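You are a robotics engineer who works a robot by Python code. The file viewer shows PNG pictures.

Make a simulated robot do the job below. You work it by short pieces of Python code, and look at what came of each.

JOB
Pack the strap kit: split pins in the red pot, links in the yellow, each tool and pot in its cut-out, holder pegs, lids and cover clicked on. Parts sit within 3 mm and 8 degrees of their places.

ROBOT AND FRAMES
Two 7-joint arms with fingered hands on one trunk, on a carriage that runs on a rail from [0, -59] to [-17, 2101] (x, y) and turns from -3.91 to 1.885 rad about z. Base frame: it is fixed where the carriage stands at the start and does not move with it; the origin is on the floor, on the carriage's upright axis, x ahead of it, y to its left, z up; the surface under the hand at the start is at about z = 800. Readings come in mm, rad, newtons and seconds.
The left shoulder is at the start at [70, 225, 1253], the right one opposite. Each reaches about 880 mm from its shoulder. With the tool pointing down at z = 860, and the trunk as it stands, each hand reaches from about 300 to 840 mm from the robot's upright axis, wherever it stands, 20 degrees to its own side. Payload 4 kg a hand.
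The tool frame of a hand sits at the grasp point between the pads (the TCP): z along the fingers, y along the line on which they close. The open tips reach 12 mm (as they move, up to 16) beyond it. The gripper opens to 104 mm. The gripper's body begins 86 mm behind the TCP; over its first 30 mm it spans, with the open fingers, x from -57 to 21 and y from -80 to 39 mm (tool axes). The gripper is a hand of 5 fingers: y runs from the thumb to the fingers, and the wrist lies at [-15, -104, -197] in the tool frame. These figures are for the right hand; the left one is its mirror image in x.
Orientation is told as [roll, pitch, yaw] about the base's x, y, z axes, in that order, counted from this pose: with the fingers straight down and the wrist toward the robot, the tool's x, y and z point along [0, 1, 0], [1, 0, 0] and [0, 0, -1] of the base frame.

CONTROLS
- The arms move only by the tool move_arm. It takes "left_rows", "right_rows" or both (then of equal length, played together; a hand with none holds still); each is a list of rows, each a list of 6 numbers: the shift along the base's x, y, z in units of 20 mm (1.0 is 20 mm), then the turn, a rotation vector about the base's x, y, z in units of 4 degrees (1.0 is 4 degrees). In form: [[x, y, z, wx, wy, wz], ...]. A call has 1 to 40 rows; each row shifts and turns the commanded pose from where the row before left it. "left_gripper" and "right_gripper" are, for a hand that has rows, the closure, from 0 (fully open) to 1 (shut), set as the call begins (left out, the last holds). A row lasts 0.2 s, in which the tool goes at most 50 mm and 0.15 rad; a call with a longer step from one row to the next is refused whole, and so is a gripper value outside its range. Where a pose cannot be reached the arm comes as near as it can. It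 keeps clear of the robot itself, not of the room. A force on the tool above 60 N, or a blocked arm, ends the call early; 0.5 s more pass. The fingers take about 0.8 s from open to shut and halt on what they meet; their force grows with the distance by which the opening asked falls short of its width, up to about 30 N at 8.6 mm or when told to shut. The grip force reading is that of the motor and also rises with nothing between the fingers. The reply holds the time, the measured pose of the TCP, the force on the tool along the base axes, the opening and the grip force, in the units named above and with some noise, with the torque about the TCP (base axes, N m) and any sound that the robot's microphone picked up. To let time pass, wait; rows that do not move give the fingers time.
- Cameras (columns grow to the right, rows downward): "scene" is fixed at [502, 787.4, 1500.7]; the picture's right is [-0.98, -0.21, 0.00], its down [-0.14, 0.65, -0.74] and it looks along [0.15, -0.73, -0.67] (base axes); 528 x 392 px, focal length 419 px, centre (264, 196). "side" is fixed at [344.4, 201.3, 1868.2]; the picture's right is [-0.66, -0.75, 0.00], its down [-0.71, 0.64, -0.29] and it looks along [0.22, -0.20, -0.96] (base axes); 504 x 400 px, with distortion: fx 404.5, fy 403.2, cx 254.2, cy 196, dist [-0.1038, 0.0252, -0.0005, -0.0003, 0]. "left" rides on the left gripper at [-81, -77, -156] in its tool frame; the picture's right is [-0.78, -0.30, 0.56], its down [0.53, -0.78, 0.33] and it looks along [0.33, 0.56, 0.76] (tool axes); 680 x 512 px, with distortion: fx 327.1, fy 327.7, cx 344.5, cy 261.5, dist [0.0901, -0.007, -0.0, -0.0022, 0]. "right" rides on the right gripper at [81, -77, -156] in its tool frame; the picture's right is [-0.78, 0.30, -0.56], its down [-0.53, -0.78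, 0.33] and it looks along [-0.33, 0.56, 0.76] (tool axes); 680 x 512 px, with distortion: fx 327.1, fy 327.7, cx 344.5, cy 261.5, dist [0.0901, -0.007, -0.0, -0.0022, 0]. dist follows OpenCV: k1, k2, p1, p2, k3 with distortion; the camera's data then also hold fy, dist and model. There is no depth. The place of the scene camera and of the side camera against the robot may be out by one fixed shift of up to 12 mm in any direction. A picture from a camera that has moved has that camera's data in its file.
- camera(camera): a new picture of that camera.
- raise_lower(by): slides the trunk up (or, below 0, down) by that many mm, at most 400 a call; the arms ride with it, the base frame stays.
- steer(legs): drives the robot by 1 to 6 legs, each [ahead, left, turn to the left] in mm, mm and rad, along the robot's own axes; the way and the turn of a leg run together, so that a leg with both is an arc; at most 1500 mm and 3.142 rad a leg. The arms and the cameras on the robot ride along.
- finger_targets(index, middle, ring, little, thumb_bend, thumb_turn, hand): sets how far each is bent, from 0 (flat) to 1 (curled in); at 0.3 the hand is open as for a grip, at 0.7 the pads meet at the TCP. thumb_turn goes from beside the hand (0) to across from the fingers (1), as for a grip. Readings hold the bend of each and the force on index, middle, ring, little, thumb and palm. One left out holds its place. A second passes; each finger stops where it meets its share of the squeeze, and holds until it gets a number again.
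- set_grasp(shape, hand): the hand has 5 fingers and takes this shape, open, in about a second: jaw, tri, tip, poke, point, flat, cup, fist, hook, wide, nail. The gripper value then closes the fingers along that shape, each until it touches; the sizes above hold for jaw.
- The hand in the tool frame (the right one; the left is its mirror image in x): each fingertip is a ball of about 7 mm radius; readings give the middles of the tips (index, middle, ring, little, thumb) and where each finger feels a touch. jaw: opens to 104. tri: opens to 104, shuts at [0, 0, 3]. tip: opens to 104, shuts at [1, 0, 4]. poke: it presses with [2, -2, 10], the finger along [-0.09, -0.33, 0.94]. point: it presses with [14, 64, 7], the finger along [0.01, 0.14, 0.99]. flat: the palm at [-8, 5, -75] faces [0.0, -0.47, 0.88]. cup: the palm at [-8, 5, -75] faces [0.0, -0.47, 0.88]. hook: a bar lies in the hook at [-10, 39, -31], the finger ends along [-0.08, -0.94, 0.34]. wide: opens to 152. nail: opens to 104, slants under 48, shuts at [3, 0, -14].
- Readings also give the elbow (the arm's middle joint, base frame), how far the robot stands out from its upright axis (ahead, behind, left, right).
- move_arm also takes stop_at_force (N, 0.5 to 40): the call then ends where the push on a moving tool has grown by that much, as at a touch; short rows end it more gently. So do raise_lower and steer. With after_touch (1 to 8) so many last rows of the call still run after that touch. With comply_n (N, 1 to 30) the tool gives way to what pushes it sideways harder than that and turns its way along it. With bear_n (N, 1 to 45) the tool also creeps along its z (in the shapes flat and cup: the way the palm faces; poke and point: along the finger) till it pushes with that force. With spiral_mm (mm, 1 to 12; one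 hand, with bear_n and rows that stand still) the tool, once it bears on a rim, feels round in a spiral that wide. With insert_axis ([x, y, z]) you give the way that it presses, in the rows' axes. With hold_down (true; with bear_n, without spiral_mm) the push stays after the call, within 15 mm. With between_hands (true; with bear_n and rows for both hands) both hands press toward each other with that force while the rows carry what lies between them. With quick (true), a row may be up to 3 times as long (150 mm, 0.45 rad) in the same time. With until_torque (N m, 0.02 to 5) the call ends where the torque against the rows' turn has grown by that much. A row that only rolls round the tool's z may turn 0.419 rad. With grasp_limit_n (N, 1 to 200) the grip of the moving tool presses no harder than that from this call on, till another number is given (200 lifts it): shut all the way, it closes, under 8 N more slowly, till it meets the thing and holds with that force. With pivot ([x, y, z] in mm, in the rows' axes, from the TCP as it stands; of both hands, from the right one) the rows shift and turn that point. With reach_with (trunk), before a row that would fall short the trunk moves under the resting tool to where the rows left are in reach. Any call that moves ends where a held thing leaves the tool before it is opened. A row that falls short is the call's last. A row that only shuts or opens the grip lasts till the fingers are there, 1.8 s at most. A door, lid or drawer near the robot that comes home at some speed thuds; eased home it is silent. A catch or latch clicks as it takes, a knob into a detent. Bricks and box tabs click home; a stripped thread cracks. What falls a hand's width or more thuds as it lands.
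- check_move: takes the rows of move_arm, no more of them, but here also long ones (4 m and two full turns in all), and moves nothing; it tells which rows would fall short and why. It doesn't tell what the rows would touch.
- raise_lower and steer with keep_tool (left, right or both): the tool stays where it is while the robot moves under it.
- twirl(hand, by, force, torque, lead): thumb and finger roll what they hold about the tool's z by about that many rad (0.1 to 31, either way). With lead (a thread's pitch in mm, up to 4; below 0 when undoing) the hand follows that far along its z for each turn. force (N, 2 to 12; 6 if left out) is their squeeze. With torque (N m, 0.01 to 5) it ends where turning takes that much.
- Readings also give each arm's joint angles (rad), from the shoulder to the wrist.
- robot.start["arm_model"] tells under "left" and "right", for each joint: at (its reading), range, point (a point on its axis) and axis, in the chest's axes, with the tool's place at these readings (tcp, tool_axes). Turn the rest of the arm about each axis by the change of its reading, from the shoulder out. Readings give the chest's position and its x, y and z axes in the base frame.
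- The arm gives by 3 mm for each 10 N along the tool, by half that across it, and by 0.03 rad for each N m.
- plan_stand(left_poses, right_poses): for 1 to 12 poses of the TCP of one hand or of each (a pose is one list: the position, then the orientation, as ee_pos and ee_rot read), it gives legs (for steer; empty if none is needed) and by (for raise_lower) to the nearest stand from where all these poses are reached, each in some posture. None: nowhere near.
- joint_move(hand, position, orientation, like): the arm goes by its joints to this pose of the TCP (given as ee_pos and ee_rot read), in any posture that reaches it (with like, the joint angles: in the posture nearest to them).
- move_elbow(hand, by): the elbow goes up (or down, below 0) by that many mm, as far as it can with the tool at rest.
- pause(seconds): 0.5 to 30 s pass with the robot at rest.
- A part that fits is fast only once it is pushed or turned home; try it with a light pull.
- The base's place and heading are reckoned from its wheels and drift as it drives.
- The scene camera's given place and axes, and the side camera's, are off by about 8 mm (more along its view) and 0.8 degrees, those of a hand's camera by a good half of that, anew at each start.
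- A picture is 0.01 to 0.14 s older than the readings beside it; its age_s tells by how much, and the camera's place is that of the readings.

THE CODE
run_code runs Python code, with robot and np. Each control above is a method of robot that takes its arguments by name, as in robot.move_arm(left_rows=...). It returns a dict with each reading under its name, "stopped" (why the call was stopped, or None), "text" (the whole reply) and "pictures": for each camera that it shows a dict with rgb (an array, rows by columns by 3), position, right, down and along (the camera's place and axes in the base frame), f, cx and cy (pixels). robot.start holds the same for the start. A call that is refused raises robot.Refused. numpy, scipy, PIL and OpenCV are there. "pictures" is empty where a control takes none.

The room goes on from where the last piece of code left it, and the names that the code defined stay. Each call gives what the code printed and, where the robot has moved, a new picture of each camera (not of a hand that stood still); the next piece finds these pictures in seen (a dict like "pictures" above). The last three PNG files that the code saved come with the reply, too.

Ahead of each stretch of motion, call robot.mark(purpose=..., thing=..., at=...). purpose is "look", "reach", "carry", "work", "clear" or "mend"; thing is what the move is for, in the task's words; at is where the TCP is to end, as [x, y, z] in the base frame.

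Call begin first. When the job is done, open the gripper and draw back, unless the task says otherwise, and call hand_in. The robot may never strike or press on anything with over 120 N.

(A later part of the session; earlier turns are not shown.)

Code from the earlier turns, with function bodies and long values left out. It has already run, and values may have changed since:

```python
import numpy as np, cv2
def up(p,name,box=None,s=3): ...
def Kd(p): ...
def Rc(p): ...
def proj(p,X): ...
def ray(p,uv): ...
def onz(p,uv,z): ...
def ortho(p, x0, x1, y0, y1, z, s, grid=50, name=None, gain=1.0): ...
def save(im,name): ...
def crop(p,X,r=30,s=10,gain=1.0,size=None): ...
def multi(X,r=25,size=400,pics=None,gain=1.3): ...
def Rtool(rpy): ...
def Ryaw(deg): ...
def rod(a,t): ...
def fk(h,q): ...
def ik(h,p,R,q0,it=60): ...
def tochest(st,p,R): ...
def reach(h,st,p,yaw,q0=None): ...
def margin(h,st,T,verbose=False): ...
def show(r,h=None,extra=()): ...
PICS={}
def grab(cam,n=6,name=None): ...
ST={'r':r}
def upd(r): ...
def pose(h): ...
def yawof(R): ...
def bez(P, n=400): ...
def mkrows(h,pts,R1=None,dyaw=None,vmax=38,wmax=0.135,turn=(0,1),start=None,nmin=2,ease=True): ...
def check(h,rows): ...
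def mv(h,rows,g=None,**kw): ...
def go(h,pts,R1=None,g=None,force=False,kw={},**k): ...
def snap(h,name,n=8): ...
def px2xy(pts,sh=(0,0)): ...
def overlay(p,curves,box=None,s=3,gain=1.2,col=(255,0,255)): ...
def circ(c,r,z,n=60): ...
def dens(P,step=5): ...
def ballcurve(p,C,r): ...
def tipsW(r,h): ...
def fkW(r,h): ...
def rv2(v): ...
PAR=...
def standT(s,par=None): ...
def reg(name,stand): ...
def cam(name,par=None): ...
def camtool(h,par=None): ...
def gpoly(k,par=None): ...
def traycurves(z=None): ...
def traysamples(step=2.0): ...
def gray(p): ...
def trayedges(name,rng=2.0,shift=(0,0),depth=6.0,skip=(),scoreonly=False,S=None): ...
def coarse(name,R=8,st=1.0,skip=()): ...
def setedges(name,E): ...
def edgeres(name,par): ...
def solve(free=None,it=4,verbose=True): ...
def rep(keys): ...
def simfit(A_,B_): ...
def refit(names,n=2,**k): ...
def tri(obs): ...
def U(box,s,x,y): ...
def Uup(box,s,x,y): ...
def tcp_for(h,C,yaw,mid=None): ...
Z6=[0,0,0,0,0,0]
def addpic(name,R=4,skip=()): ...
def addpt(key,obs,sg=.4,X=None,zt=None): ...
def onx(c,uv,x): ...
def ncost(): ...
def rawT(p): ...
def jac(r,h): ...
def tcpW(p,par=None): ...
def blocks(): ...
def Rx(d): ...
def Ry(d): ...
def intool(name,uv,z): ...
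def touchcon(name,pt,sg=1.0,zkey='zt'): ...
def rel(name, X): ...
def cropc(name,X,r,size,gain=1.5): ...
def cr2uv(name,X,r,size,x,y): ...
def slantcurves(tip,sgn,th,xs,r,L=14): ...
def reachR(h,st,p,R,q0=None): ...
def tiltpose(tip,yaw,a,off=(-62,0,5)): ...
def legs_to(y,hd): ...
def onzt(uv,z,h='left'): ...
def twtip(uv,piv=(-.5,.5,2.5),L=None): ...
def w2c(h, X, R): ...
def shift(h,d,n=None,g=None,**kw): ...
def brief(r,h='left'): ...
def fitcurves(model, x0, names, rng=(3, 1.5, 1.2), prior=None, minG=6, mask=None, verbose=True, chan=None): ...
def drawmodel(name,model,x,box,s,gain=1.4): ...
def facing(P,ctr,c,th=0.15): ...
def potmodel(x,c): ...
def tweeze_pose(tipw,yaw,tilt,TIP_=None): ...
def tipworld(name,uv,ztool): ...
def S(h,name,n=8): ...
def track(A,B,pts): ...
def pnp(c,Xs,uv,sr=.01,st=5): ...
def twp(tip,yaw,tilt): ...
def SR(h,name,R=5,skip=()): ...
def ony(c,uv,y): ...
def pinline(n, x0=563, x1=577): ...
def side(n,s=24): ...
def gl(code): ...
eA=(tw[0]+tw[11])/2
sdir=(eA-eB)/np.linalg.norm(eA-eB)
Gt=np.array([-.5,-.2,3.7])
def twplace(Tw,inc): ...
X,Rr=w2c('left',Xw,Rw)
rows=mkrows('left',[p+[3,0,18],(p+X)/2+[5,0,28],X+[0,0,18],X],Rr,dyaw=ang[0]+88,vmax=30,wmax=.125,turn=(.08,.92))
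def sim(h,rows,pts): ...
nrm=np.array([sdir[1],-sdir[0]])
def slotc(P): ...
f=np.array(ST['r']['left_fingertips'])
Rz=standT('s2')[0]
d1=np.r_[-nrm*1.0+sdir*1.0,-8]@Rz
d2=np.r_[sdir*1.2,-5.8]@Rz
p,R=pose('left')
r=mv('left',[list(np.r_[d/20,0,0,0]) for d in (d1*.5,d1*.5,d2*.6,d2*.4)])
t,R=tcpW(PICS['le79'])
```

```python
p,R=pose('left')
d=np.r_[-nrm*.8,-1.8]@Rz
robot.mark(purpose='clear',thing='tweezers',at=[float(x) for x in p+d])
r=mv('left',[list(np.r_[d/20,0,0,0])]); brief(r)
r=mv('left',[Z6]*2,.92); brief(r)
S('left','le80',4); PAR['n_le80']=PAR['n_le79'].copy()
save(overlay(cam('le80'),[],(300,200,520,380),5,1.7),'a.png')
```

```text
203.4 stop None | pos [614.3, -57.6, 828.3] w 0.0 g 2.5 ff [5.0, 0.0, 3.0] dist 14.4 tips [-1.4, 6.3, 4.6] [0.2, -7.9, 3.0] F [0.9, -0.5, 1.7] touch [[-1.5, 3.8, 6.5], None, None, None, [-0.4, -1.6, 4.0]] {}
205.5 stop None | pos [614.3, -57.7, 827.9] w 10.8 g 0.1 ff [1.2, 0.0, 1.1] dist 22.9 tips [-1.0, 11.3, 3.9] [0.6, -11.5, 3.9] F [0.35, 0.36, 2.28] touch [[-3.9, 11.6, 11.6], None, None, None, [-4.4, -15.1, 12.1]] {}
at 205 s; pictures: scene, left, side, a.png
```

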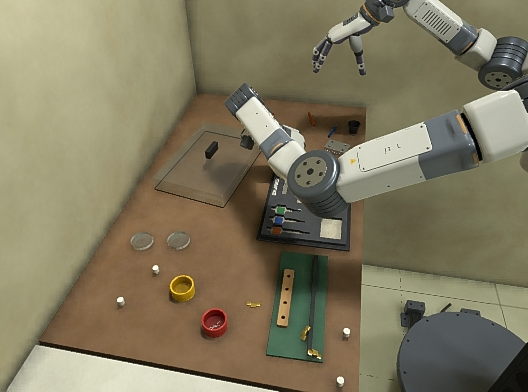

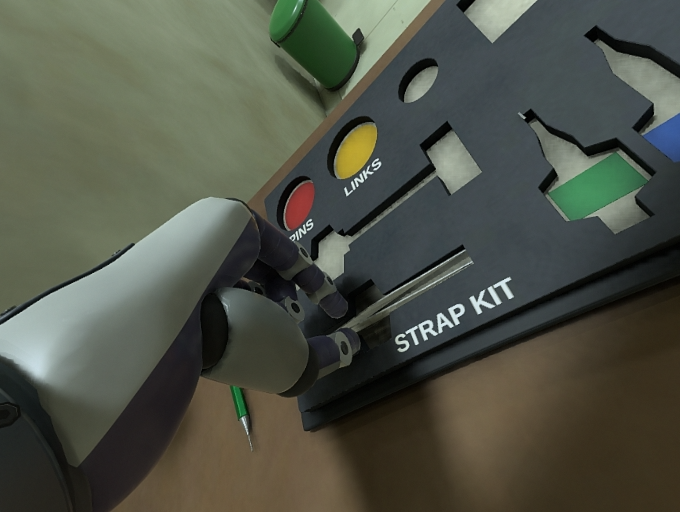

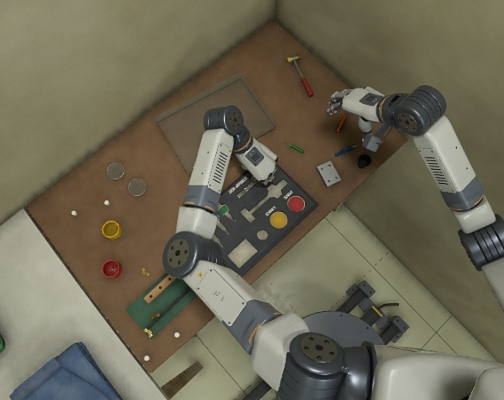

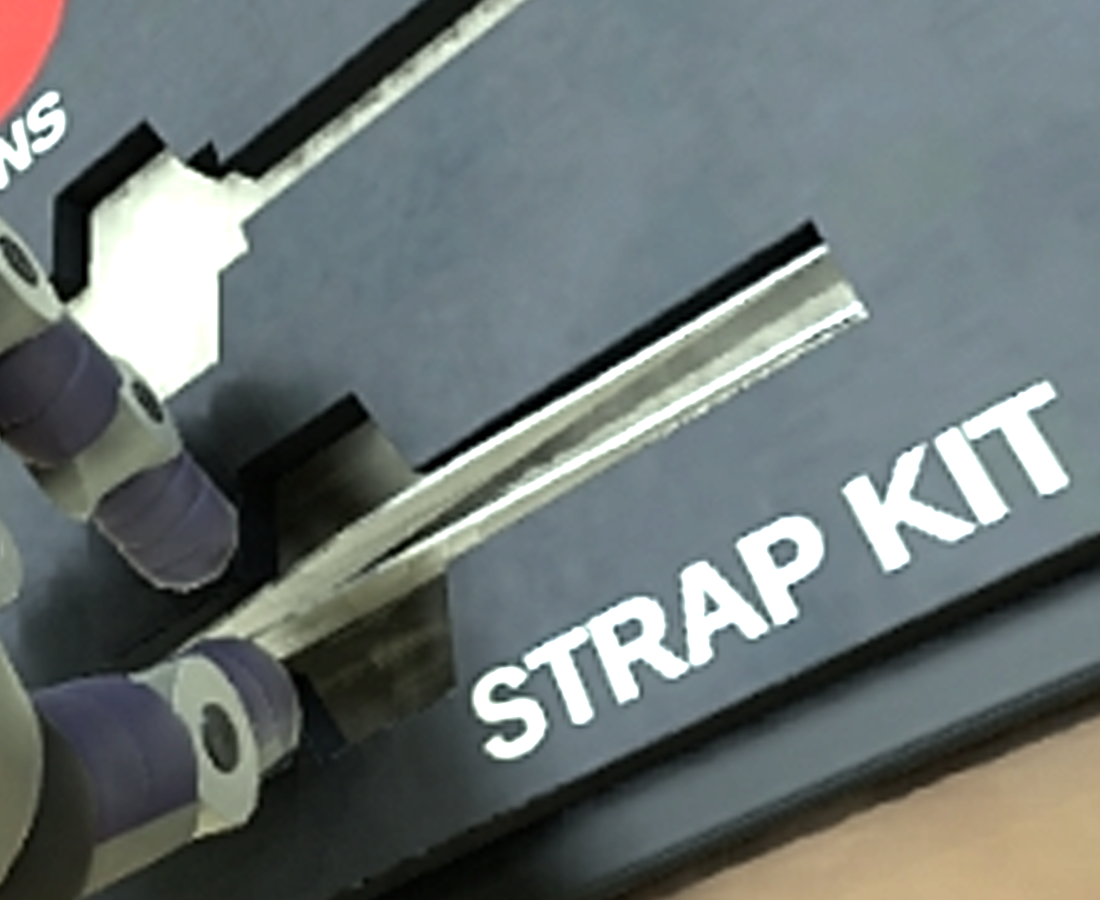

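```python
ims=[];BX={}
for n in ('le78','le79'):
    uv=proj(cam(n),np.array([568,72.6,819.])).ravel(); b=(int(uv[0])-12,int(uv[1])-12,int(uv[0])+12,int(uv[1])+12); BX[n]=b
    ims.append(overlay(cam(n),[np.array([[564.7,72.5,818.1],[572.6,72.7,821.3]])],b,22,1.2))
save(np.hstack(ims),'a.png')
```

```text
at 205 s; pictures: a.png
```

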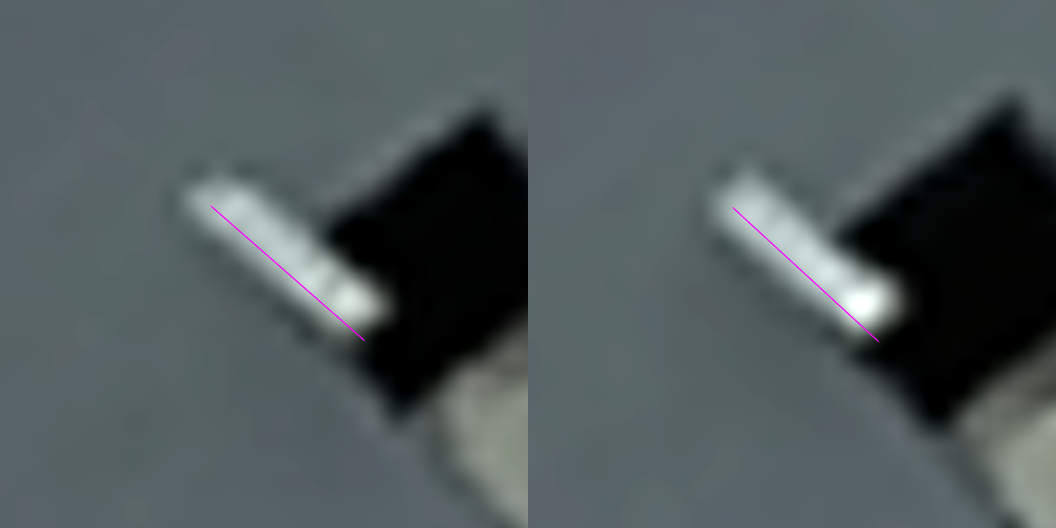

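```python
Rn=Ryaw(-88.5)@Rx(-2.3)
NB=np.array([-3.1,-1.0,-7.5])   # point on the surface between the nails, tool frame
Xw=np.array([570.8,72.9,818+7])-Rn@NB
X,Rr=w2c('left',Xw,Rn); print(X)
p,R=pose('left')
mid=np.array([597,0,862.]); Rm=Ryaw(-135)
robot.mark(purpose='clear',thing='tweezers',at=[float(x) for x in mid])
r=go('left',[p+[0,0,20],p+[-4,15,34],mid],Rm,turn=(.25,1)); brief(r)
r=upd(robot.set_grasp(shape='nail',hand='left'))
robot.mark(purpose='reach',thing='split pin',at=[float(x) for x in X])
r=go('left',[X+[5,-15,35],X+[0,0,14],X],Rr,g=.865,turn=(0,.8),kw=dict(grasp_limit_n=12)); brief(r)
SR('left','le81')
save(overlay(cam('le81'),traycurves()+[np.array([[564.7,72.5,818.1],[572.2,73,821.7]])],(290,240,450,400),6,1.7),'a.png')
t,R=tcpW(PICS['le81']); f=np.array(ST['r']['left_fingertips']); print((t+R@f[0]).round(1),(t+R@f[4]).round(1),(t+R@NB).round(1))
```

```text
[569.98634453  71.80071393 815.45023964]
207.4 stop None | pos [596.0, -1.1, 861.7] w 9.0 g 0.0 ff [0.0, 0.0, 0.1] dist 22.9 tips [-1.0, 11.3, 3.9] [0.6, -11.5, 3.9] F [0.0, -0.2, 0.6] touch None {}
211.2 stop None | pos [569.5, 71.6, 814.4] w 15.0 g 0.0 ff [0.0, 0.1, 0.1] dist 30.0 tips [-3.4, 15.0, -14.2] [-3.0, -15.0, -15.3] F [-0.3, -0.2, 0.1] touch None {}
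le81 coarse [72.2 -1.  -0.5] 479
le81 coarse [77.4  0.   0. ] 479
le81 [ 7.837e-01  4.424e-01  8.418e-01  1.100e-03  2.200e-03 -8.000e-04]
[571.3  58.6 831.9] [570.7  88.6 831.9] [571.1  74.3 824.6]
at 211 s; pictures: scene, left, side, a.png
```

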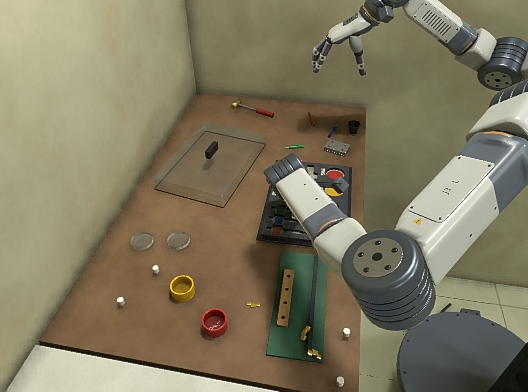

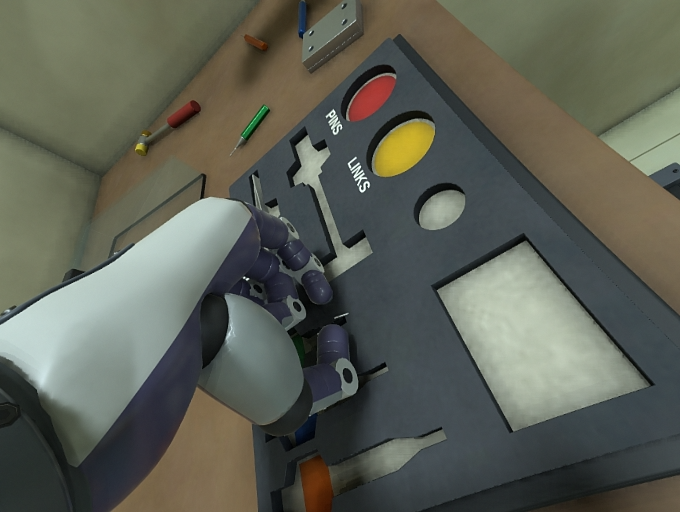

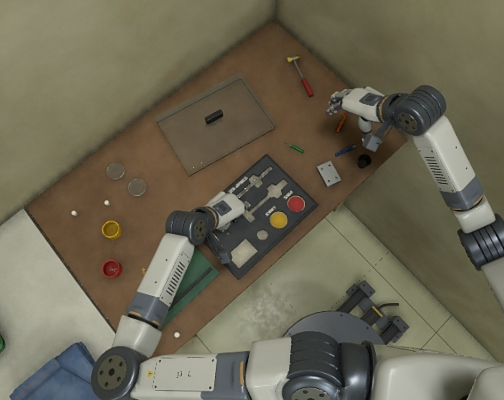

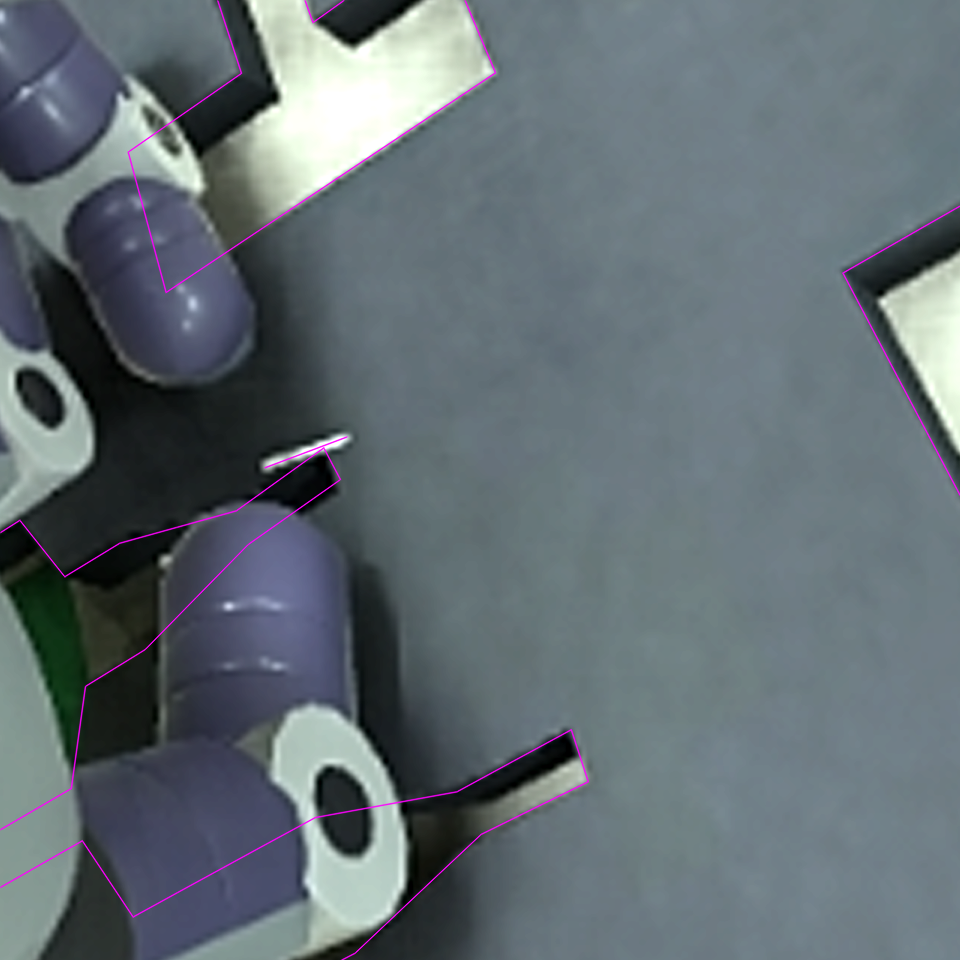

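```python
p,R=pose('left')
robot.mark(purpose='reach',thing='split pin',at=[float(x) for x in p+[0,-1.2,-7]])
r=mv('left',[[0,-1.2/20,-3.5/20,0,0,0],[0,0,-2.5/20,0,0,0]]); brief(r)
r=mv('left',[Z6]*3,bear_n=3); brief(r)
r=mv('left',[Z6]*5,1.0,bear_n=3,grasp_limit_n=12); brief(r)
S('left','le82',4); PAR['n_le82']=PAR['n_le81'].copy()
save(overlay(cam('le82'),[],(300,270,390,360),10,1.7),'a.png')
```

```text
212.0 stop None | pos [571.2, 71.6, 807.4] w 15.0 g 0.1 ff [0.1, 0.1, 3.4] dist 29.7 tips [-3.4, 15.0, -14.2] [-2.7, -14.7, -15.2] F [-0.6, 0.2, 3.1] touch [None, None, None, None, [-1.5, -15.2, -7.6]] {}
213.1 stop None | pos [571.2, 71.3, 807.5] w 15.0 g 0.0 ff [0.1, 0.1, 3.4] dist 29.7 tips [-3.4, 15.0, -14.2] [-2.7, -14.7, -15.2] F [0.01, 0.49, 3.48] touch [None, None, None, None, [-1.0, -15.8, -8.3]] {}
215.1 stop None | pos [570.0, 70.3, 809.3] w 0.0 g 5.0 ff [6.8, 0.0, 5.5] dist 11.4 tips [-5.1, 2.6, -13.3] [-2.6, -8.4, -14.6] F [-0.34, -0.09, 2.78] touch [[-4.6, -1.4, -8.6], None, None, None, [-1.9, -1.6, -10.7]] {}
at 215 s; pictures: scene, left, side, a.png
```

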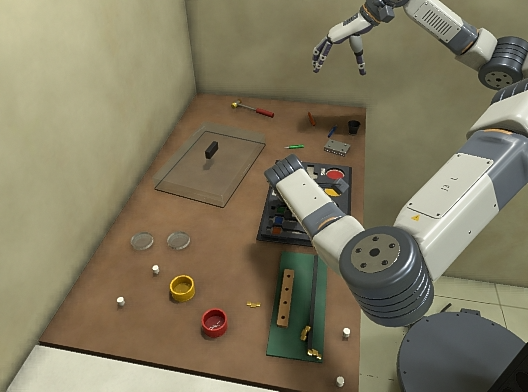

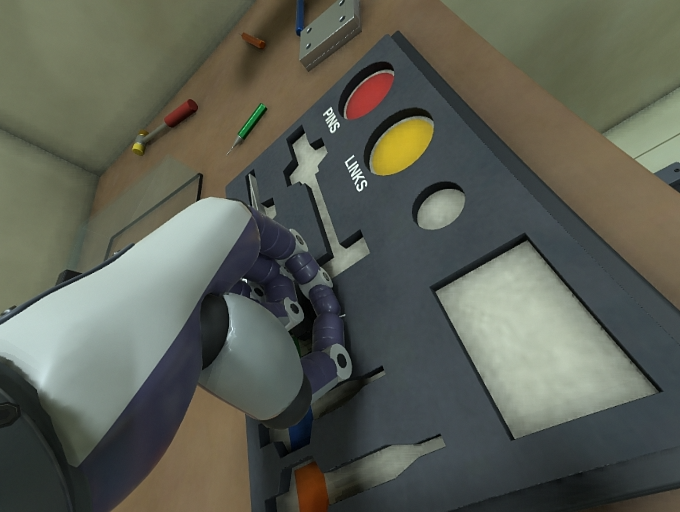

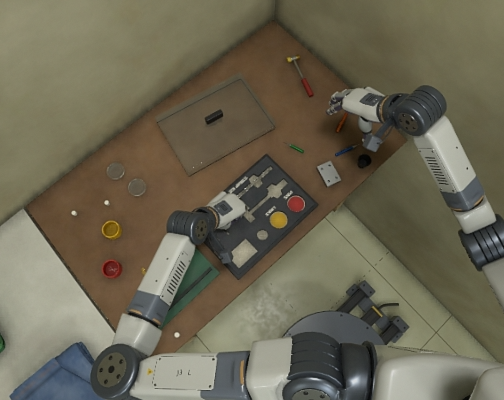

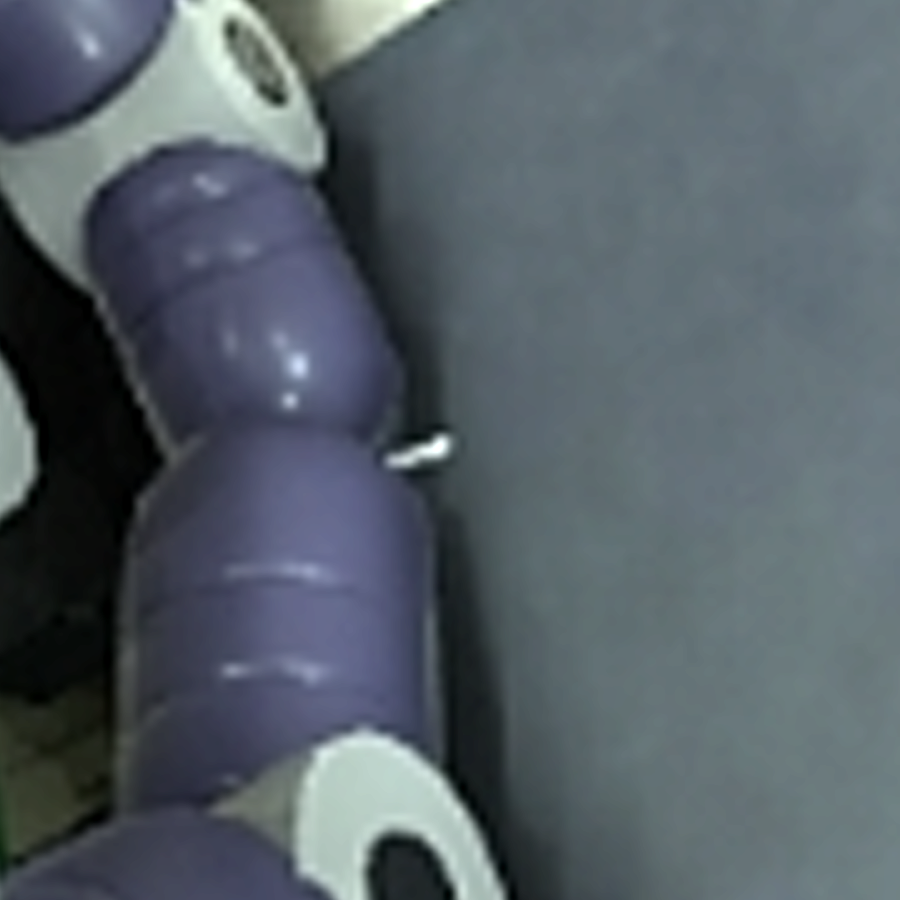

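```python
p,R=pose('left')
d=np.array([.55,0,.83])*11
robot.mark(purpose='work',thing='split pin',at=[float(x) for x in p+d])
r=mv('left',[list(np.r_[d*f/20,0,0,0]) for f in (.1,.12,.15,.15,.16,.16,.16)]+[Z6]*2); brief(r)
S('left','le83',4); PAR['n_le83']=PAR['n_le81'].copy()
save(overlay(cam('le83'),[],(300,270,390,360),10,1.7),'a.png')
```

```text
217.0 stop None | pos [578.7, 70.5, 816.3] w 0.0 g 12.4 ff [0.0, 0.0, 0.1] dist 9.4 tips [-3.6, 3.2, -14.8] [-3.2, -6.2, -15.6] F [0.05, 0.25, 0.29] touch None {}
at 220 s; pictures: scene, left, side, a.png
```

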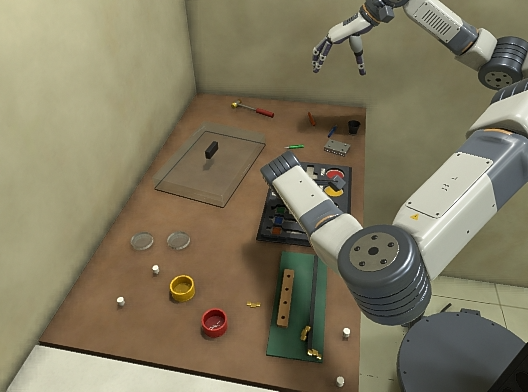

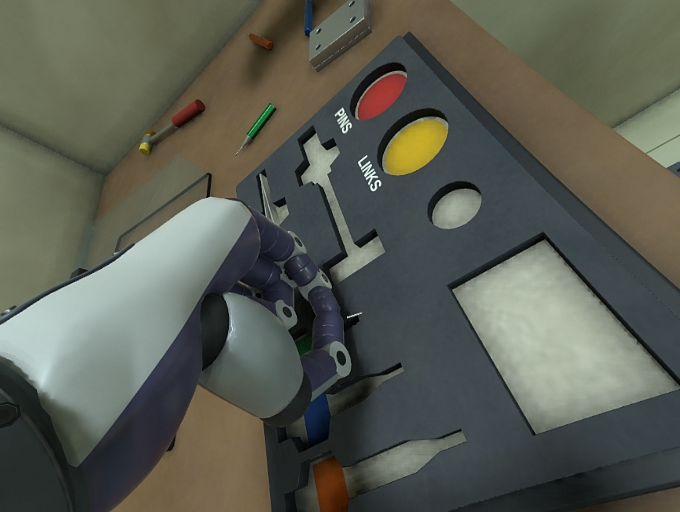

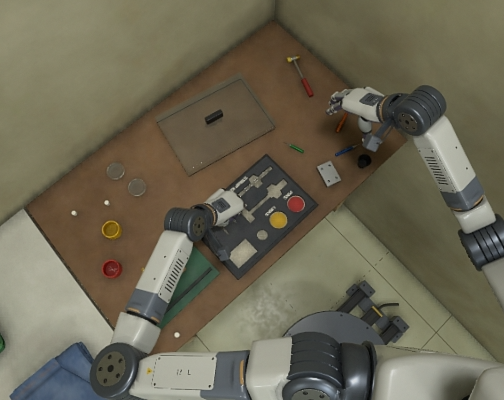

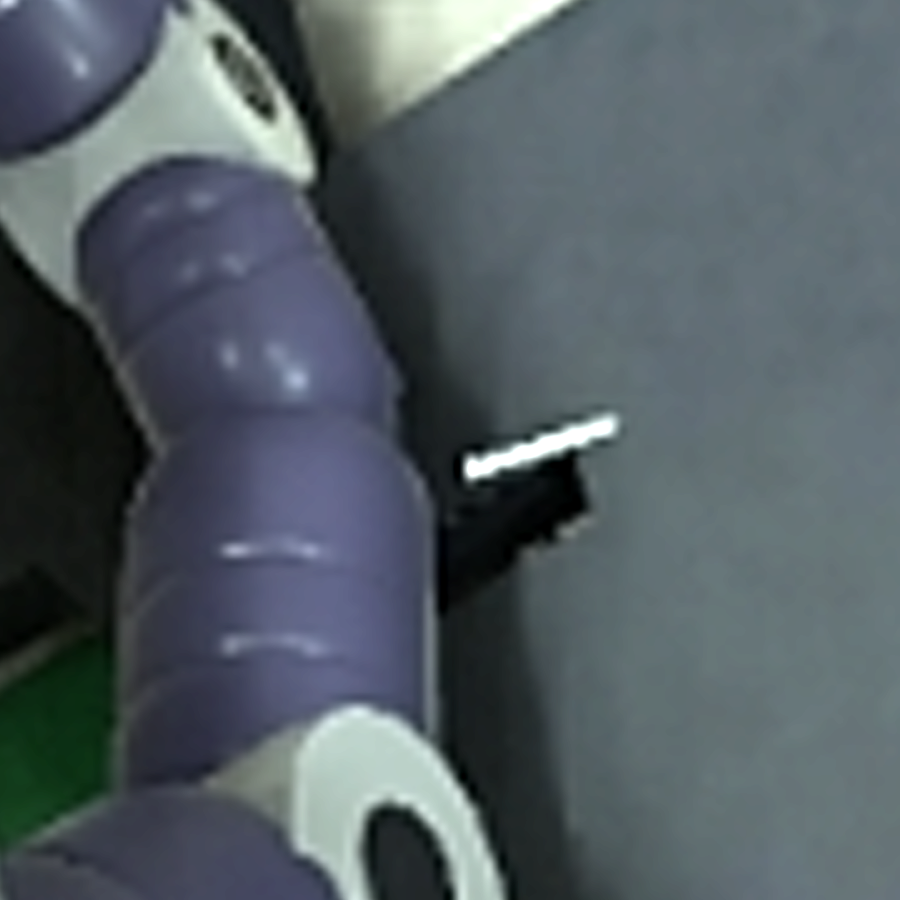

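```python
SR('left','le84')
for n in ('le77','le81','le84'): print(n,PICS[n]['r']['t'],[(int(a),b and float(b)) for a,b in pinline(n)])
save(np.hstack([side(n,14) for n in ('le77','le81','le84')]),'a.png')
save(np.hstack([overlay(cam(n),[np.array([[564.7,72.5,818.1],[572.2,73,821.7]])],(int(u[0])-15,int(u[1])-15,int(u[0])+15,int(u[1])+15),18,1.2) for n in ('le81','le84') for u in [proj(cam(n),np.array([568,72.6,819.])).ravel()]]),'b.png')
```

```text
le84 coarse [82.2  1.   0.5] 497
le84 coarse [85.7  0.   0. ] 497
le84 [-1.1141e+00 -5.6100e-02  7.4190e-01  1.5000e-03  7.0000e-04  1.7000e-03]
le77 192.2 [(563, None), (564, None), (565, 818.8), (566, 820.3), (567, 823.6), (568, 821.0), (569, 819.9), (570, 820.2), (571, 820.1), (572, 820.8), (573, 820.6), (574, None), (575, None), (576, None)]
le81 211.2 [(563, None), (564, None), (565, 818.6), (566, 818.4), (567, 819.1), (568, 819.5), (569, 819.8), (570, 820.2), (571, 820.7), (572, 821.1), (573, 820.4), (574, None), (575, None), (576, None)]
le84 217.0 [(563, None), (564, 818.7), (565, 818.4), (566, 819.1), (567, 819.6), (568, 819.7), (569, 820.3), (570, 820.7), (571, 821.4), (572, 821.2), (573, 821.7), (574, 824.7), (575, 823.8), (576, None)]
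at 226 s; pictures: a.png, b.png
```

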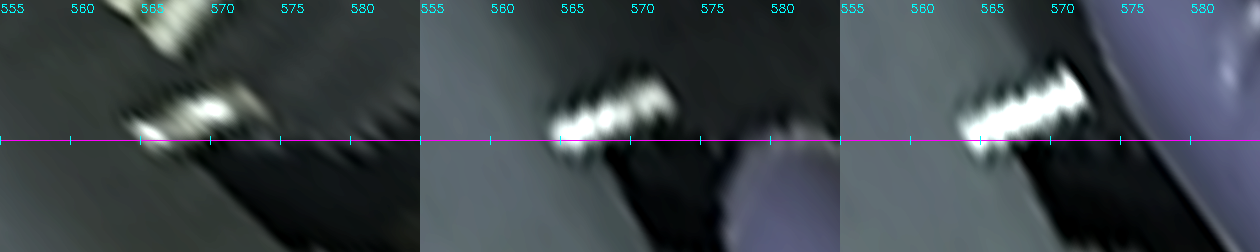

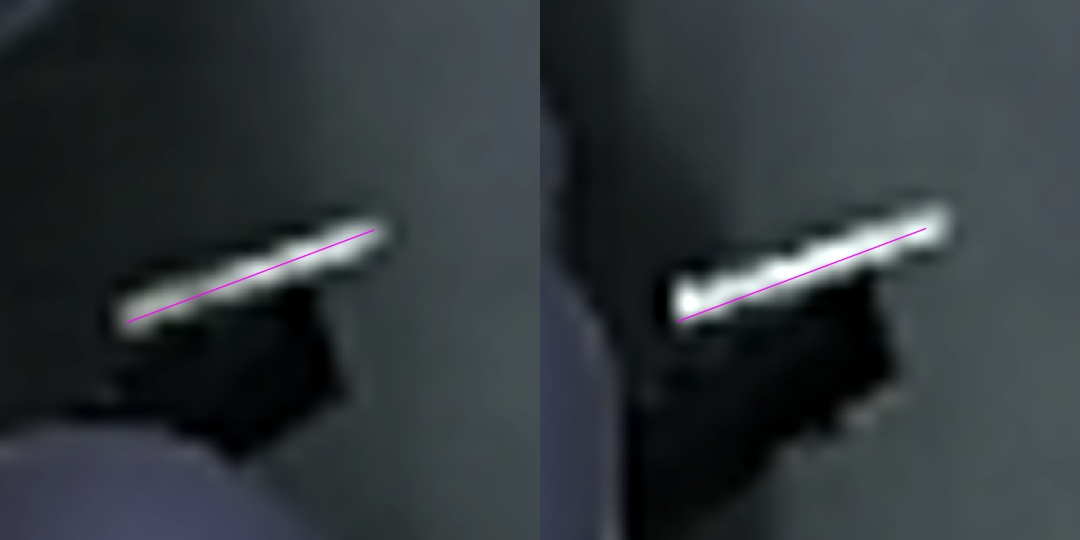

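```python
Rn=Ryaw(-88.5)@Ry(25)@Rx(-1)
BM=np.array([-3.1,-1.0,-14.7])
t,R=tcpW(PICS['le84']); p,Rr0=pose('left')
Xw=np.array([569.6,72.8,818+7.4+5])-Rn@BM
X=rel('le84',Xw); Rr=Rr0@R.T@Rn; print(X,p)
robot.mark(purpose='mend',thing='split pin',at=[float(x) for x in X])
r=go('left',[(p+X)/2+[0,0,5],X],Rr,g=.865,wmax=.1,kw=dict(grasp_limit_n=200)); brief(r)
SR('left','le85')
PIN4=np.array([[564.2,72.5,818.1],[572.2,73,822.]])
save(overlay(cam('le85'),traycurves()+[PIN4],(290,250,410,370),8,1.7),'a.png')
t,R=tcpW(PICS['le85']); f=np.array(ST['r']['left_fingertips']); print((t+R@f[0]).round(1),(t+R@f[4]).round(1),(t+R@BM).round(1))
```

```text
[576.76493178  71.58563357 814.86964707] [578.7  70.5 816.3]
227.9 stop None | pos [574.8, 71.9, 816.0] w 14.3 g 0.1 ff [0.0, 0.0, 0.0] dist 29.1 tips [-2.8, 13.5, -14.1] [-1.5, -15.6, -15.0] F [-0.6, 0.0, -0.5] touch None {}
le85 coarse [67.2  0.5  0. ] 533
le85 coarse [72.7  0.   0. ] 534
le85 [-0.7917  0.0403  0.6139  0.0014  0.0018  0.0018]
[569.8  58.7 831.3] [569.9  87.8 832.1] [568.9  73.1 831.5]
at 228 s; pictures: scene, left, side, a.png
```

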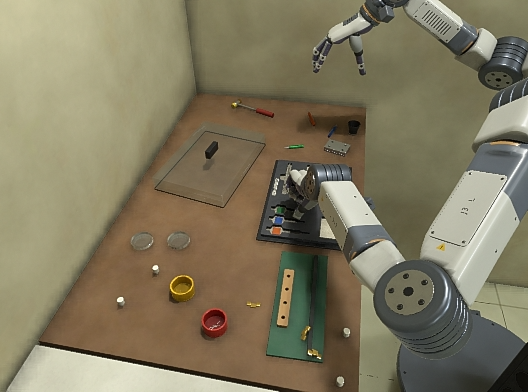

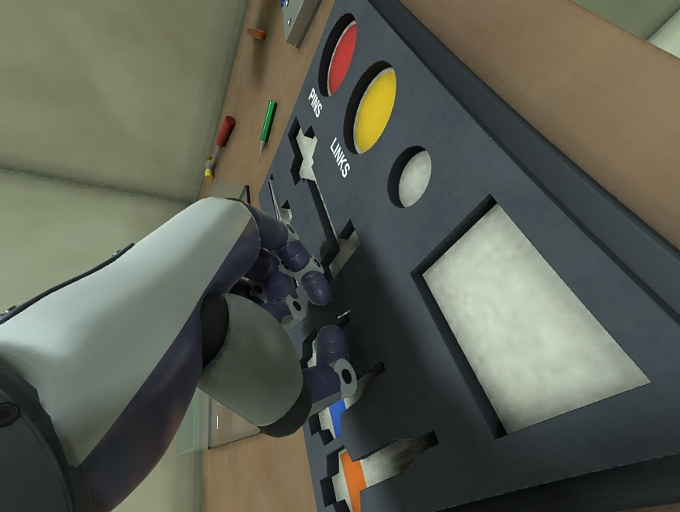

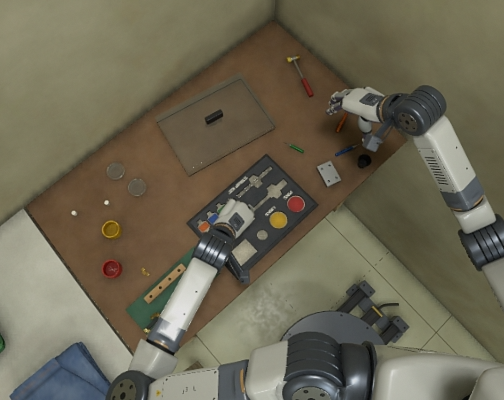

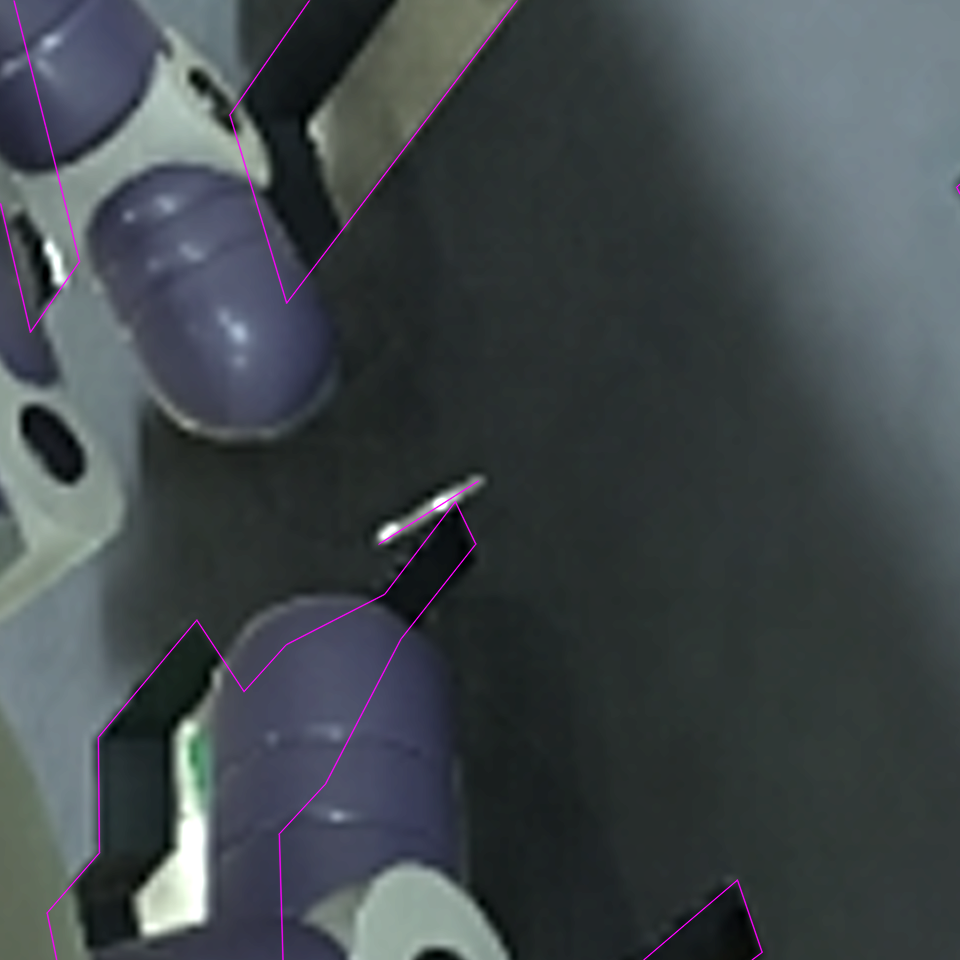

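```python
p,R=pose('left')
robot.mark(purpose='reach',thing='split pin',at=[float(x) for x in p+[.3,-.3,-7.5]])
r=mv('left',[[.3/20,-.3/20,-4/20,0,0,0],[0,0,-2.5/20,0,0,0],[0,0,-1/20,0,0,0],Z6,Z6]); brief(r)
r=mv('left',[Z6]*4,1.0); brief(r)
SR('left','le86')
save(overlay(cam('le86'),[PIN4],(300,280,370,350),13,1.9),'a.png')
t,R=tcpW(PICS['le86']); f=np.array(ST['r']['left_fingertips']); print((t+R@f[0]).round(1),(t+R@f[4]).round(1),[ (t+R@np.array(q)).round(1) for q in ST['r']['left_touch'] or [] if q is not None])
```

```text
229.2 stop None | pos [574.2, 72.2, 811.7] w 14.5 g 0.1 ff [3.2, 0.0, 3.4] dist 29.1 tips [-2.8, 13.5, -14.1] [-1.5, -15.6, -15.0] F [-0.47, 0.9, 6.0] touch [[-7.1, 10.3, -7.7], None, None, None, [-8.3, -9.9, -7.6]] {}
230.9 stop None | pos [574.7, 70.8, 811.9] w 0.0 g 29.3 ff [27.1, 0.0, 35.1] dist 11.3 tips [-5.1, 4.2, -16.2] [-3.4, -6.9, -17.3] F [0.42, -0.69, 6.41] touch [[-3.6, -1.1, -11.3], None, None, None, [-5.0, -2.5, -10.2]] {}
le86 coarse [63.8  0.   0.5] 528
le86 coarse [72.9  0.   0. ] 536
le86 [-1.067  -0.4345  0.4956  0.0033  0.0014  0.003 ]
[566.7  66.6 827. ] [567.5  77.7 828.5] [array([570. ,  71.9, 823.1]), array([569.1,  73.2, 821.5])]
at 231 s; pictures: scene, left, side, a.png
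```

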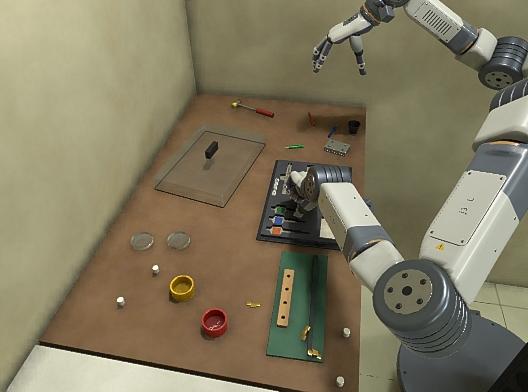

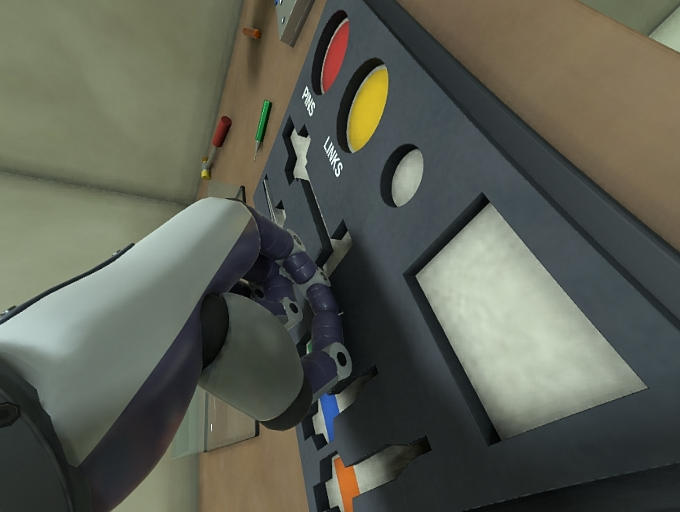

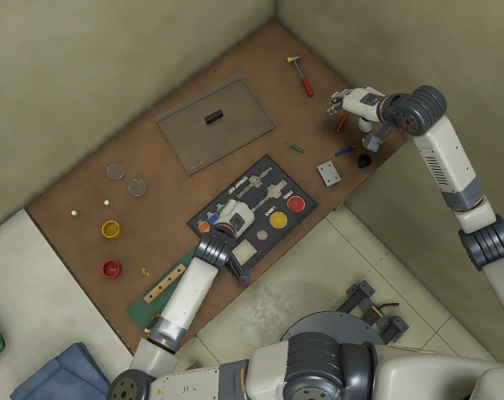

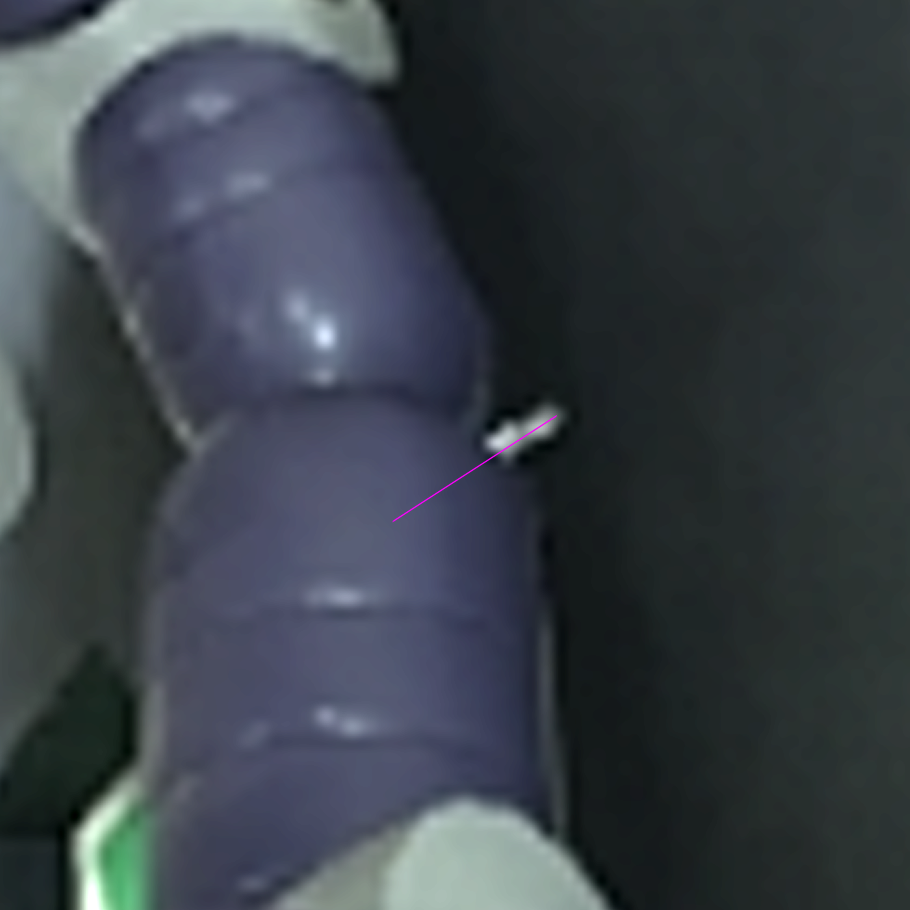

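```python
p,R=pose('left')
dd=np.array([-.38,0,.92])
robot.mark(purpose='work',thing='split pin',at=[float(x) for x in p+dd*4])
r=mv('left',[list(np.r_[dd*1/20,0,0,0])]*4+[Z6]*3); brief(r)
S('left','le87',3); PAR['n_le87']=PAR['n_le86'].copy()
save(np.hstack([overlay(cam(n),[PIN4],(305,285,365,345),10,1.9) for n in('le86','le87')]),'a.png')
```

```text
232.5 stop None | pos [573.8, 69.6, 811.8] w 0.0 g 4.6 ff [18.3, 0.0, 0.0] dist 9.4 tips [-5.0, 1.4, -14.4] [-2.1, -7.4, -15.9] F [0.94, -3.39, 0.4] touch [[-4.1, -2.3, -9.3], None, None, None, None] {}
at 233 s; pictures: scene, side, a.png
```

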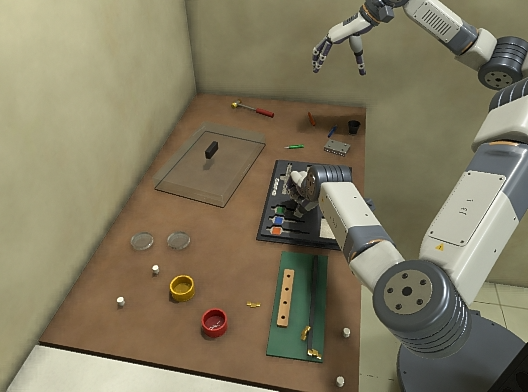

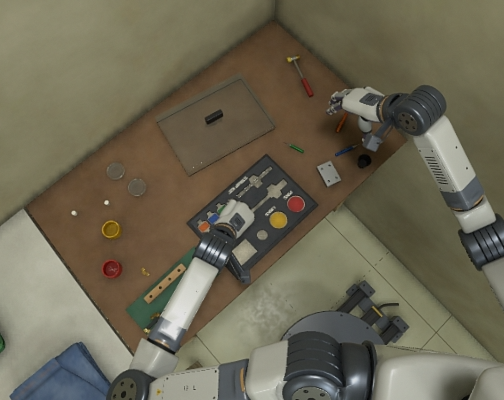

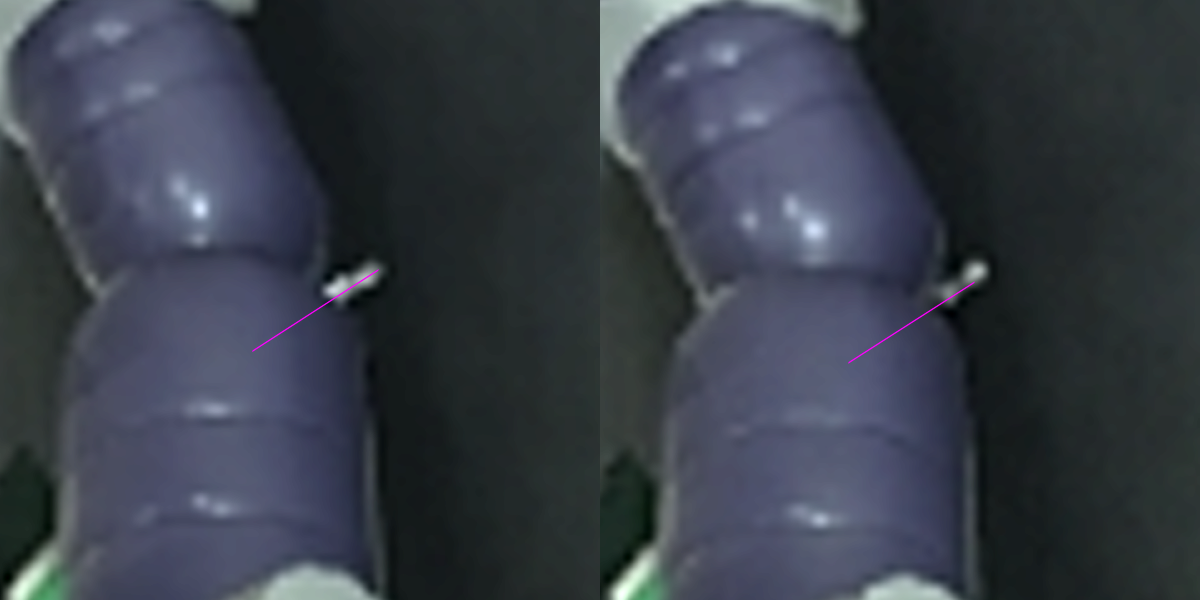

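```python
p,R=pose('left')
robot.mark(purpose='work',thing='split pin',at=[float(x) for x in p+dd*3])
r=mv('left',[list(np.r_[dd*1/20,0,0,0])]*3+[Z6]*3); brief(r)
SR('left','le88')
save(np.hstack([overlay(cam(n),[PIN4],(305,285,365,345),10,1.9) for n in('le87','le88')]),'a.png')
t,R=tcpW(PICS['le88']); f=np.array(ST['r']['left_fingertips']); print((t+R@f[0]).round(1),(t+R@f[4]).round(1),[ (t+R@np.array(q)).round(1) for q in ST['r'].get('left_touch') or [] if q is not None])
```

```text
233.6 stop stopped in row 4 (left hand): the held thing left the tool; the commanded pose is now the measured one | pos [573.3, 69.8, 812.1] w 0.0 g 4.9 ff [8.1, 0.0, 0.0] dist 11.2 tips [-3.7, 2.8, -14.2] [-1.9, -8.2, -15.7] F [-0.1, -2.1, -1.1] touch [[-3.5, -2.0, -8.8], None, None, None, None] {}
le88 coarse [57.4  0.5  1.5] 530
le88 coarse [74.6  0.   0. ] 532
le88 [-9.4240e-01 -3.2900e-01  1.1803e+00  2.3000e-03  1.8000e-03  7.0000e-04]
[567.4  68.1 826.9] [568.2  79.2 828.9] [array([569.7,  72.9, 822. ])]
at 234 s; pictures: scene, side, a.png
```

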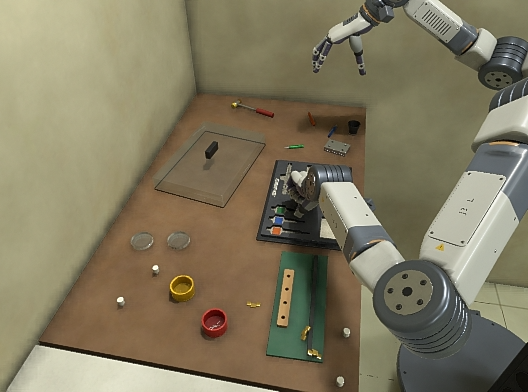

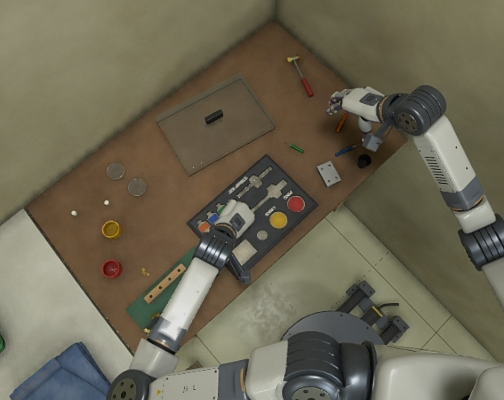

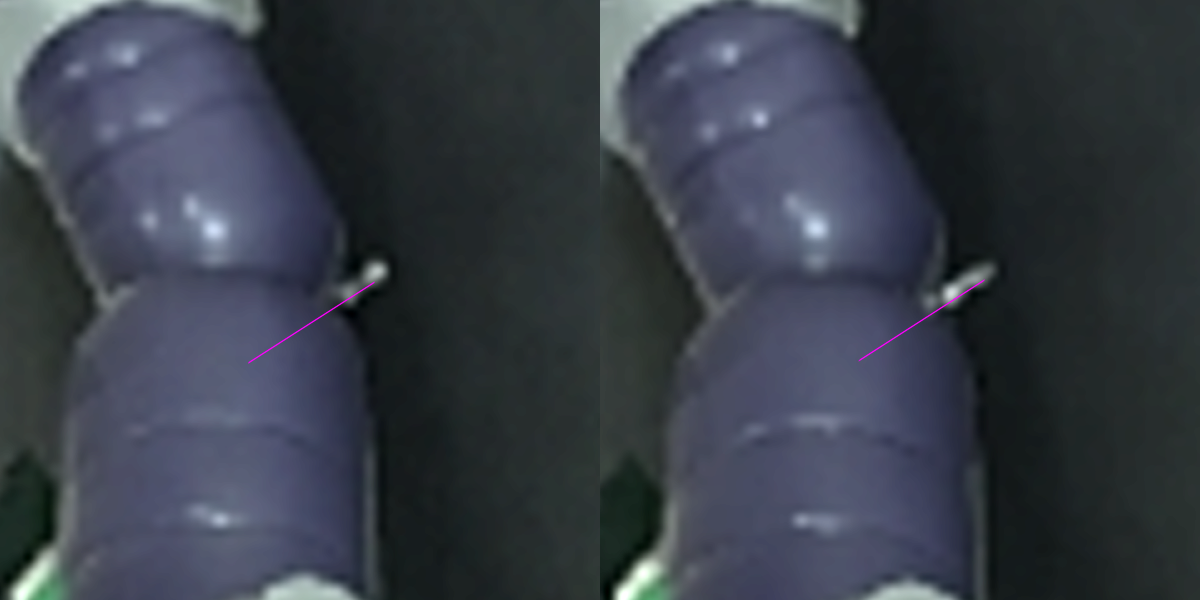

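```python
p,R=pose('left')
d=dd*4+[0,1.5,0]
robot.mark(purpose='work',thing='split pin',at=[float(x) for x in p+d])
r=mv('left',[list(np.r_[(dd+[0,1,0])/20,0,0,0]),list(np.r_[(dd+[0,.5,0])/20,0,0,0])]+[list(np.r_[dd/20,0,0,0])]*2+[Z6]*3); brief(r)
SR('left','le89')
save(np.hstack([overlay(cam(n),[PIN4],(305,285,365,345),10,1.9) for n in('le88','le89')]),'a.png')
t,R=tcpW(PICS['le89']); f=np.array(ST['r']['left_fingertips']); print(t-tcpW(PICS['le88'])[0],(t+R@f[0]).round(1),(t+R@f[4]).round(1),[ (t+R@np.array(q)).round(1) for q in ST['r'].get('left_touch') or [] if q is not None])
```

```text
235.2 stop None | pos [573.0, 73.4, 813.8] w 0.0 g 4.6 ff [12.6, 0.0, 0.1] dist 10.1 tips [-4.9, 2.6, -14.2] [-2.9, -7.3, -14.6] F [0.85, -1.41, -4.29] touch [[-3.6, -2.5, -8.1], None, None, None, None] {}
le89 coarse [58. -2.  3.] 526
le89 coarse [79.5  0.   0. ] 528
le89 [ 1.1690e+00 -2.5638e+00  1.3997e+00  2.2000e-03  1.7000e-03 -9.7000e-03]
[1.07255698 0.04647854 2.30853776] [567.4  68.4 828.8] [568.9  78.4 829.8] [array([571. ,  73.5, 823.7])]
at 240 s; pictures: scene, side, a.png
```

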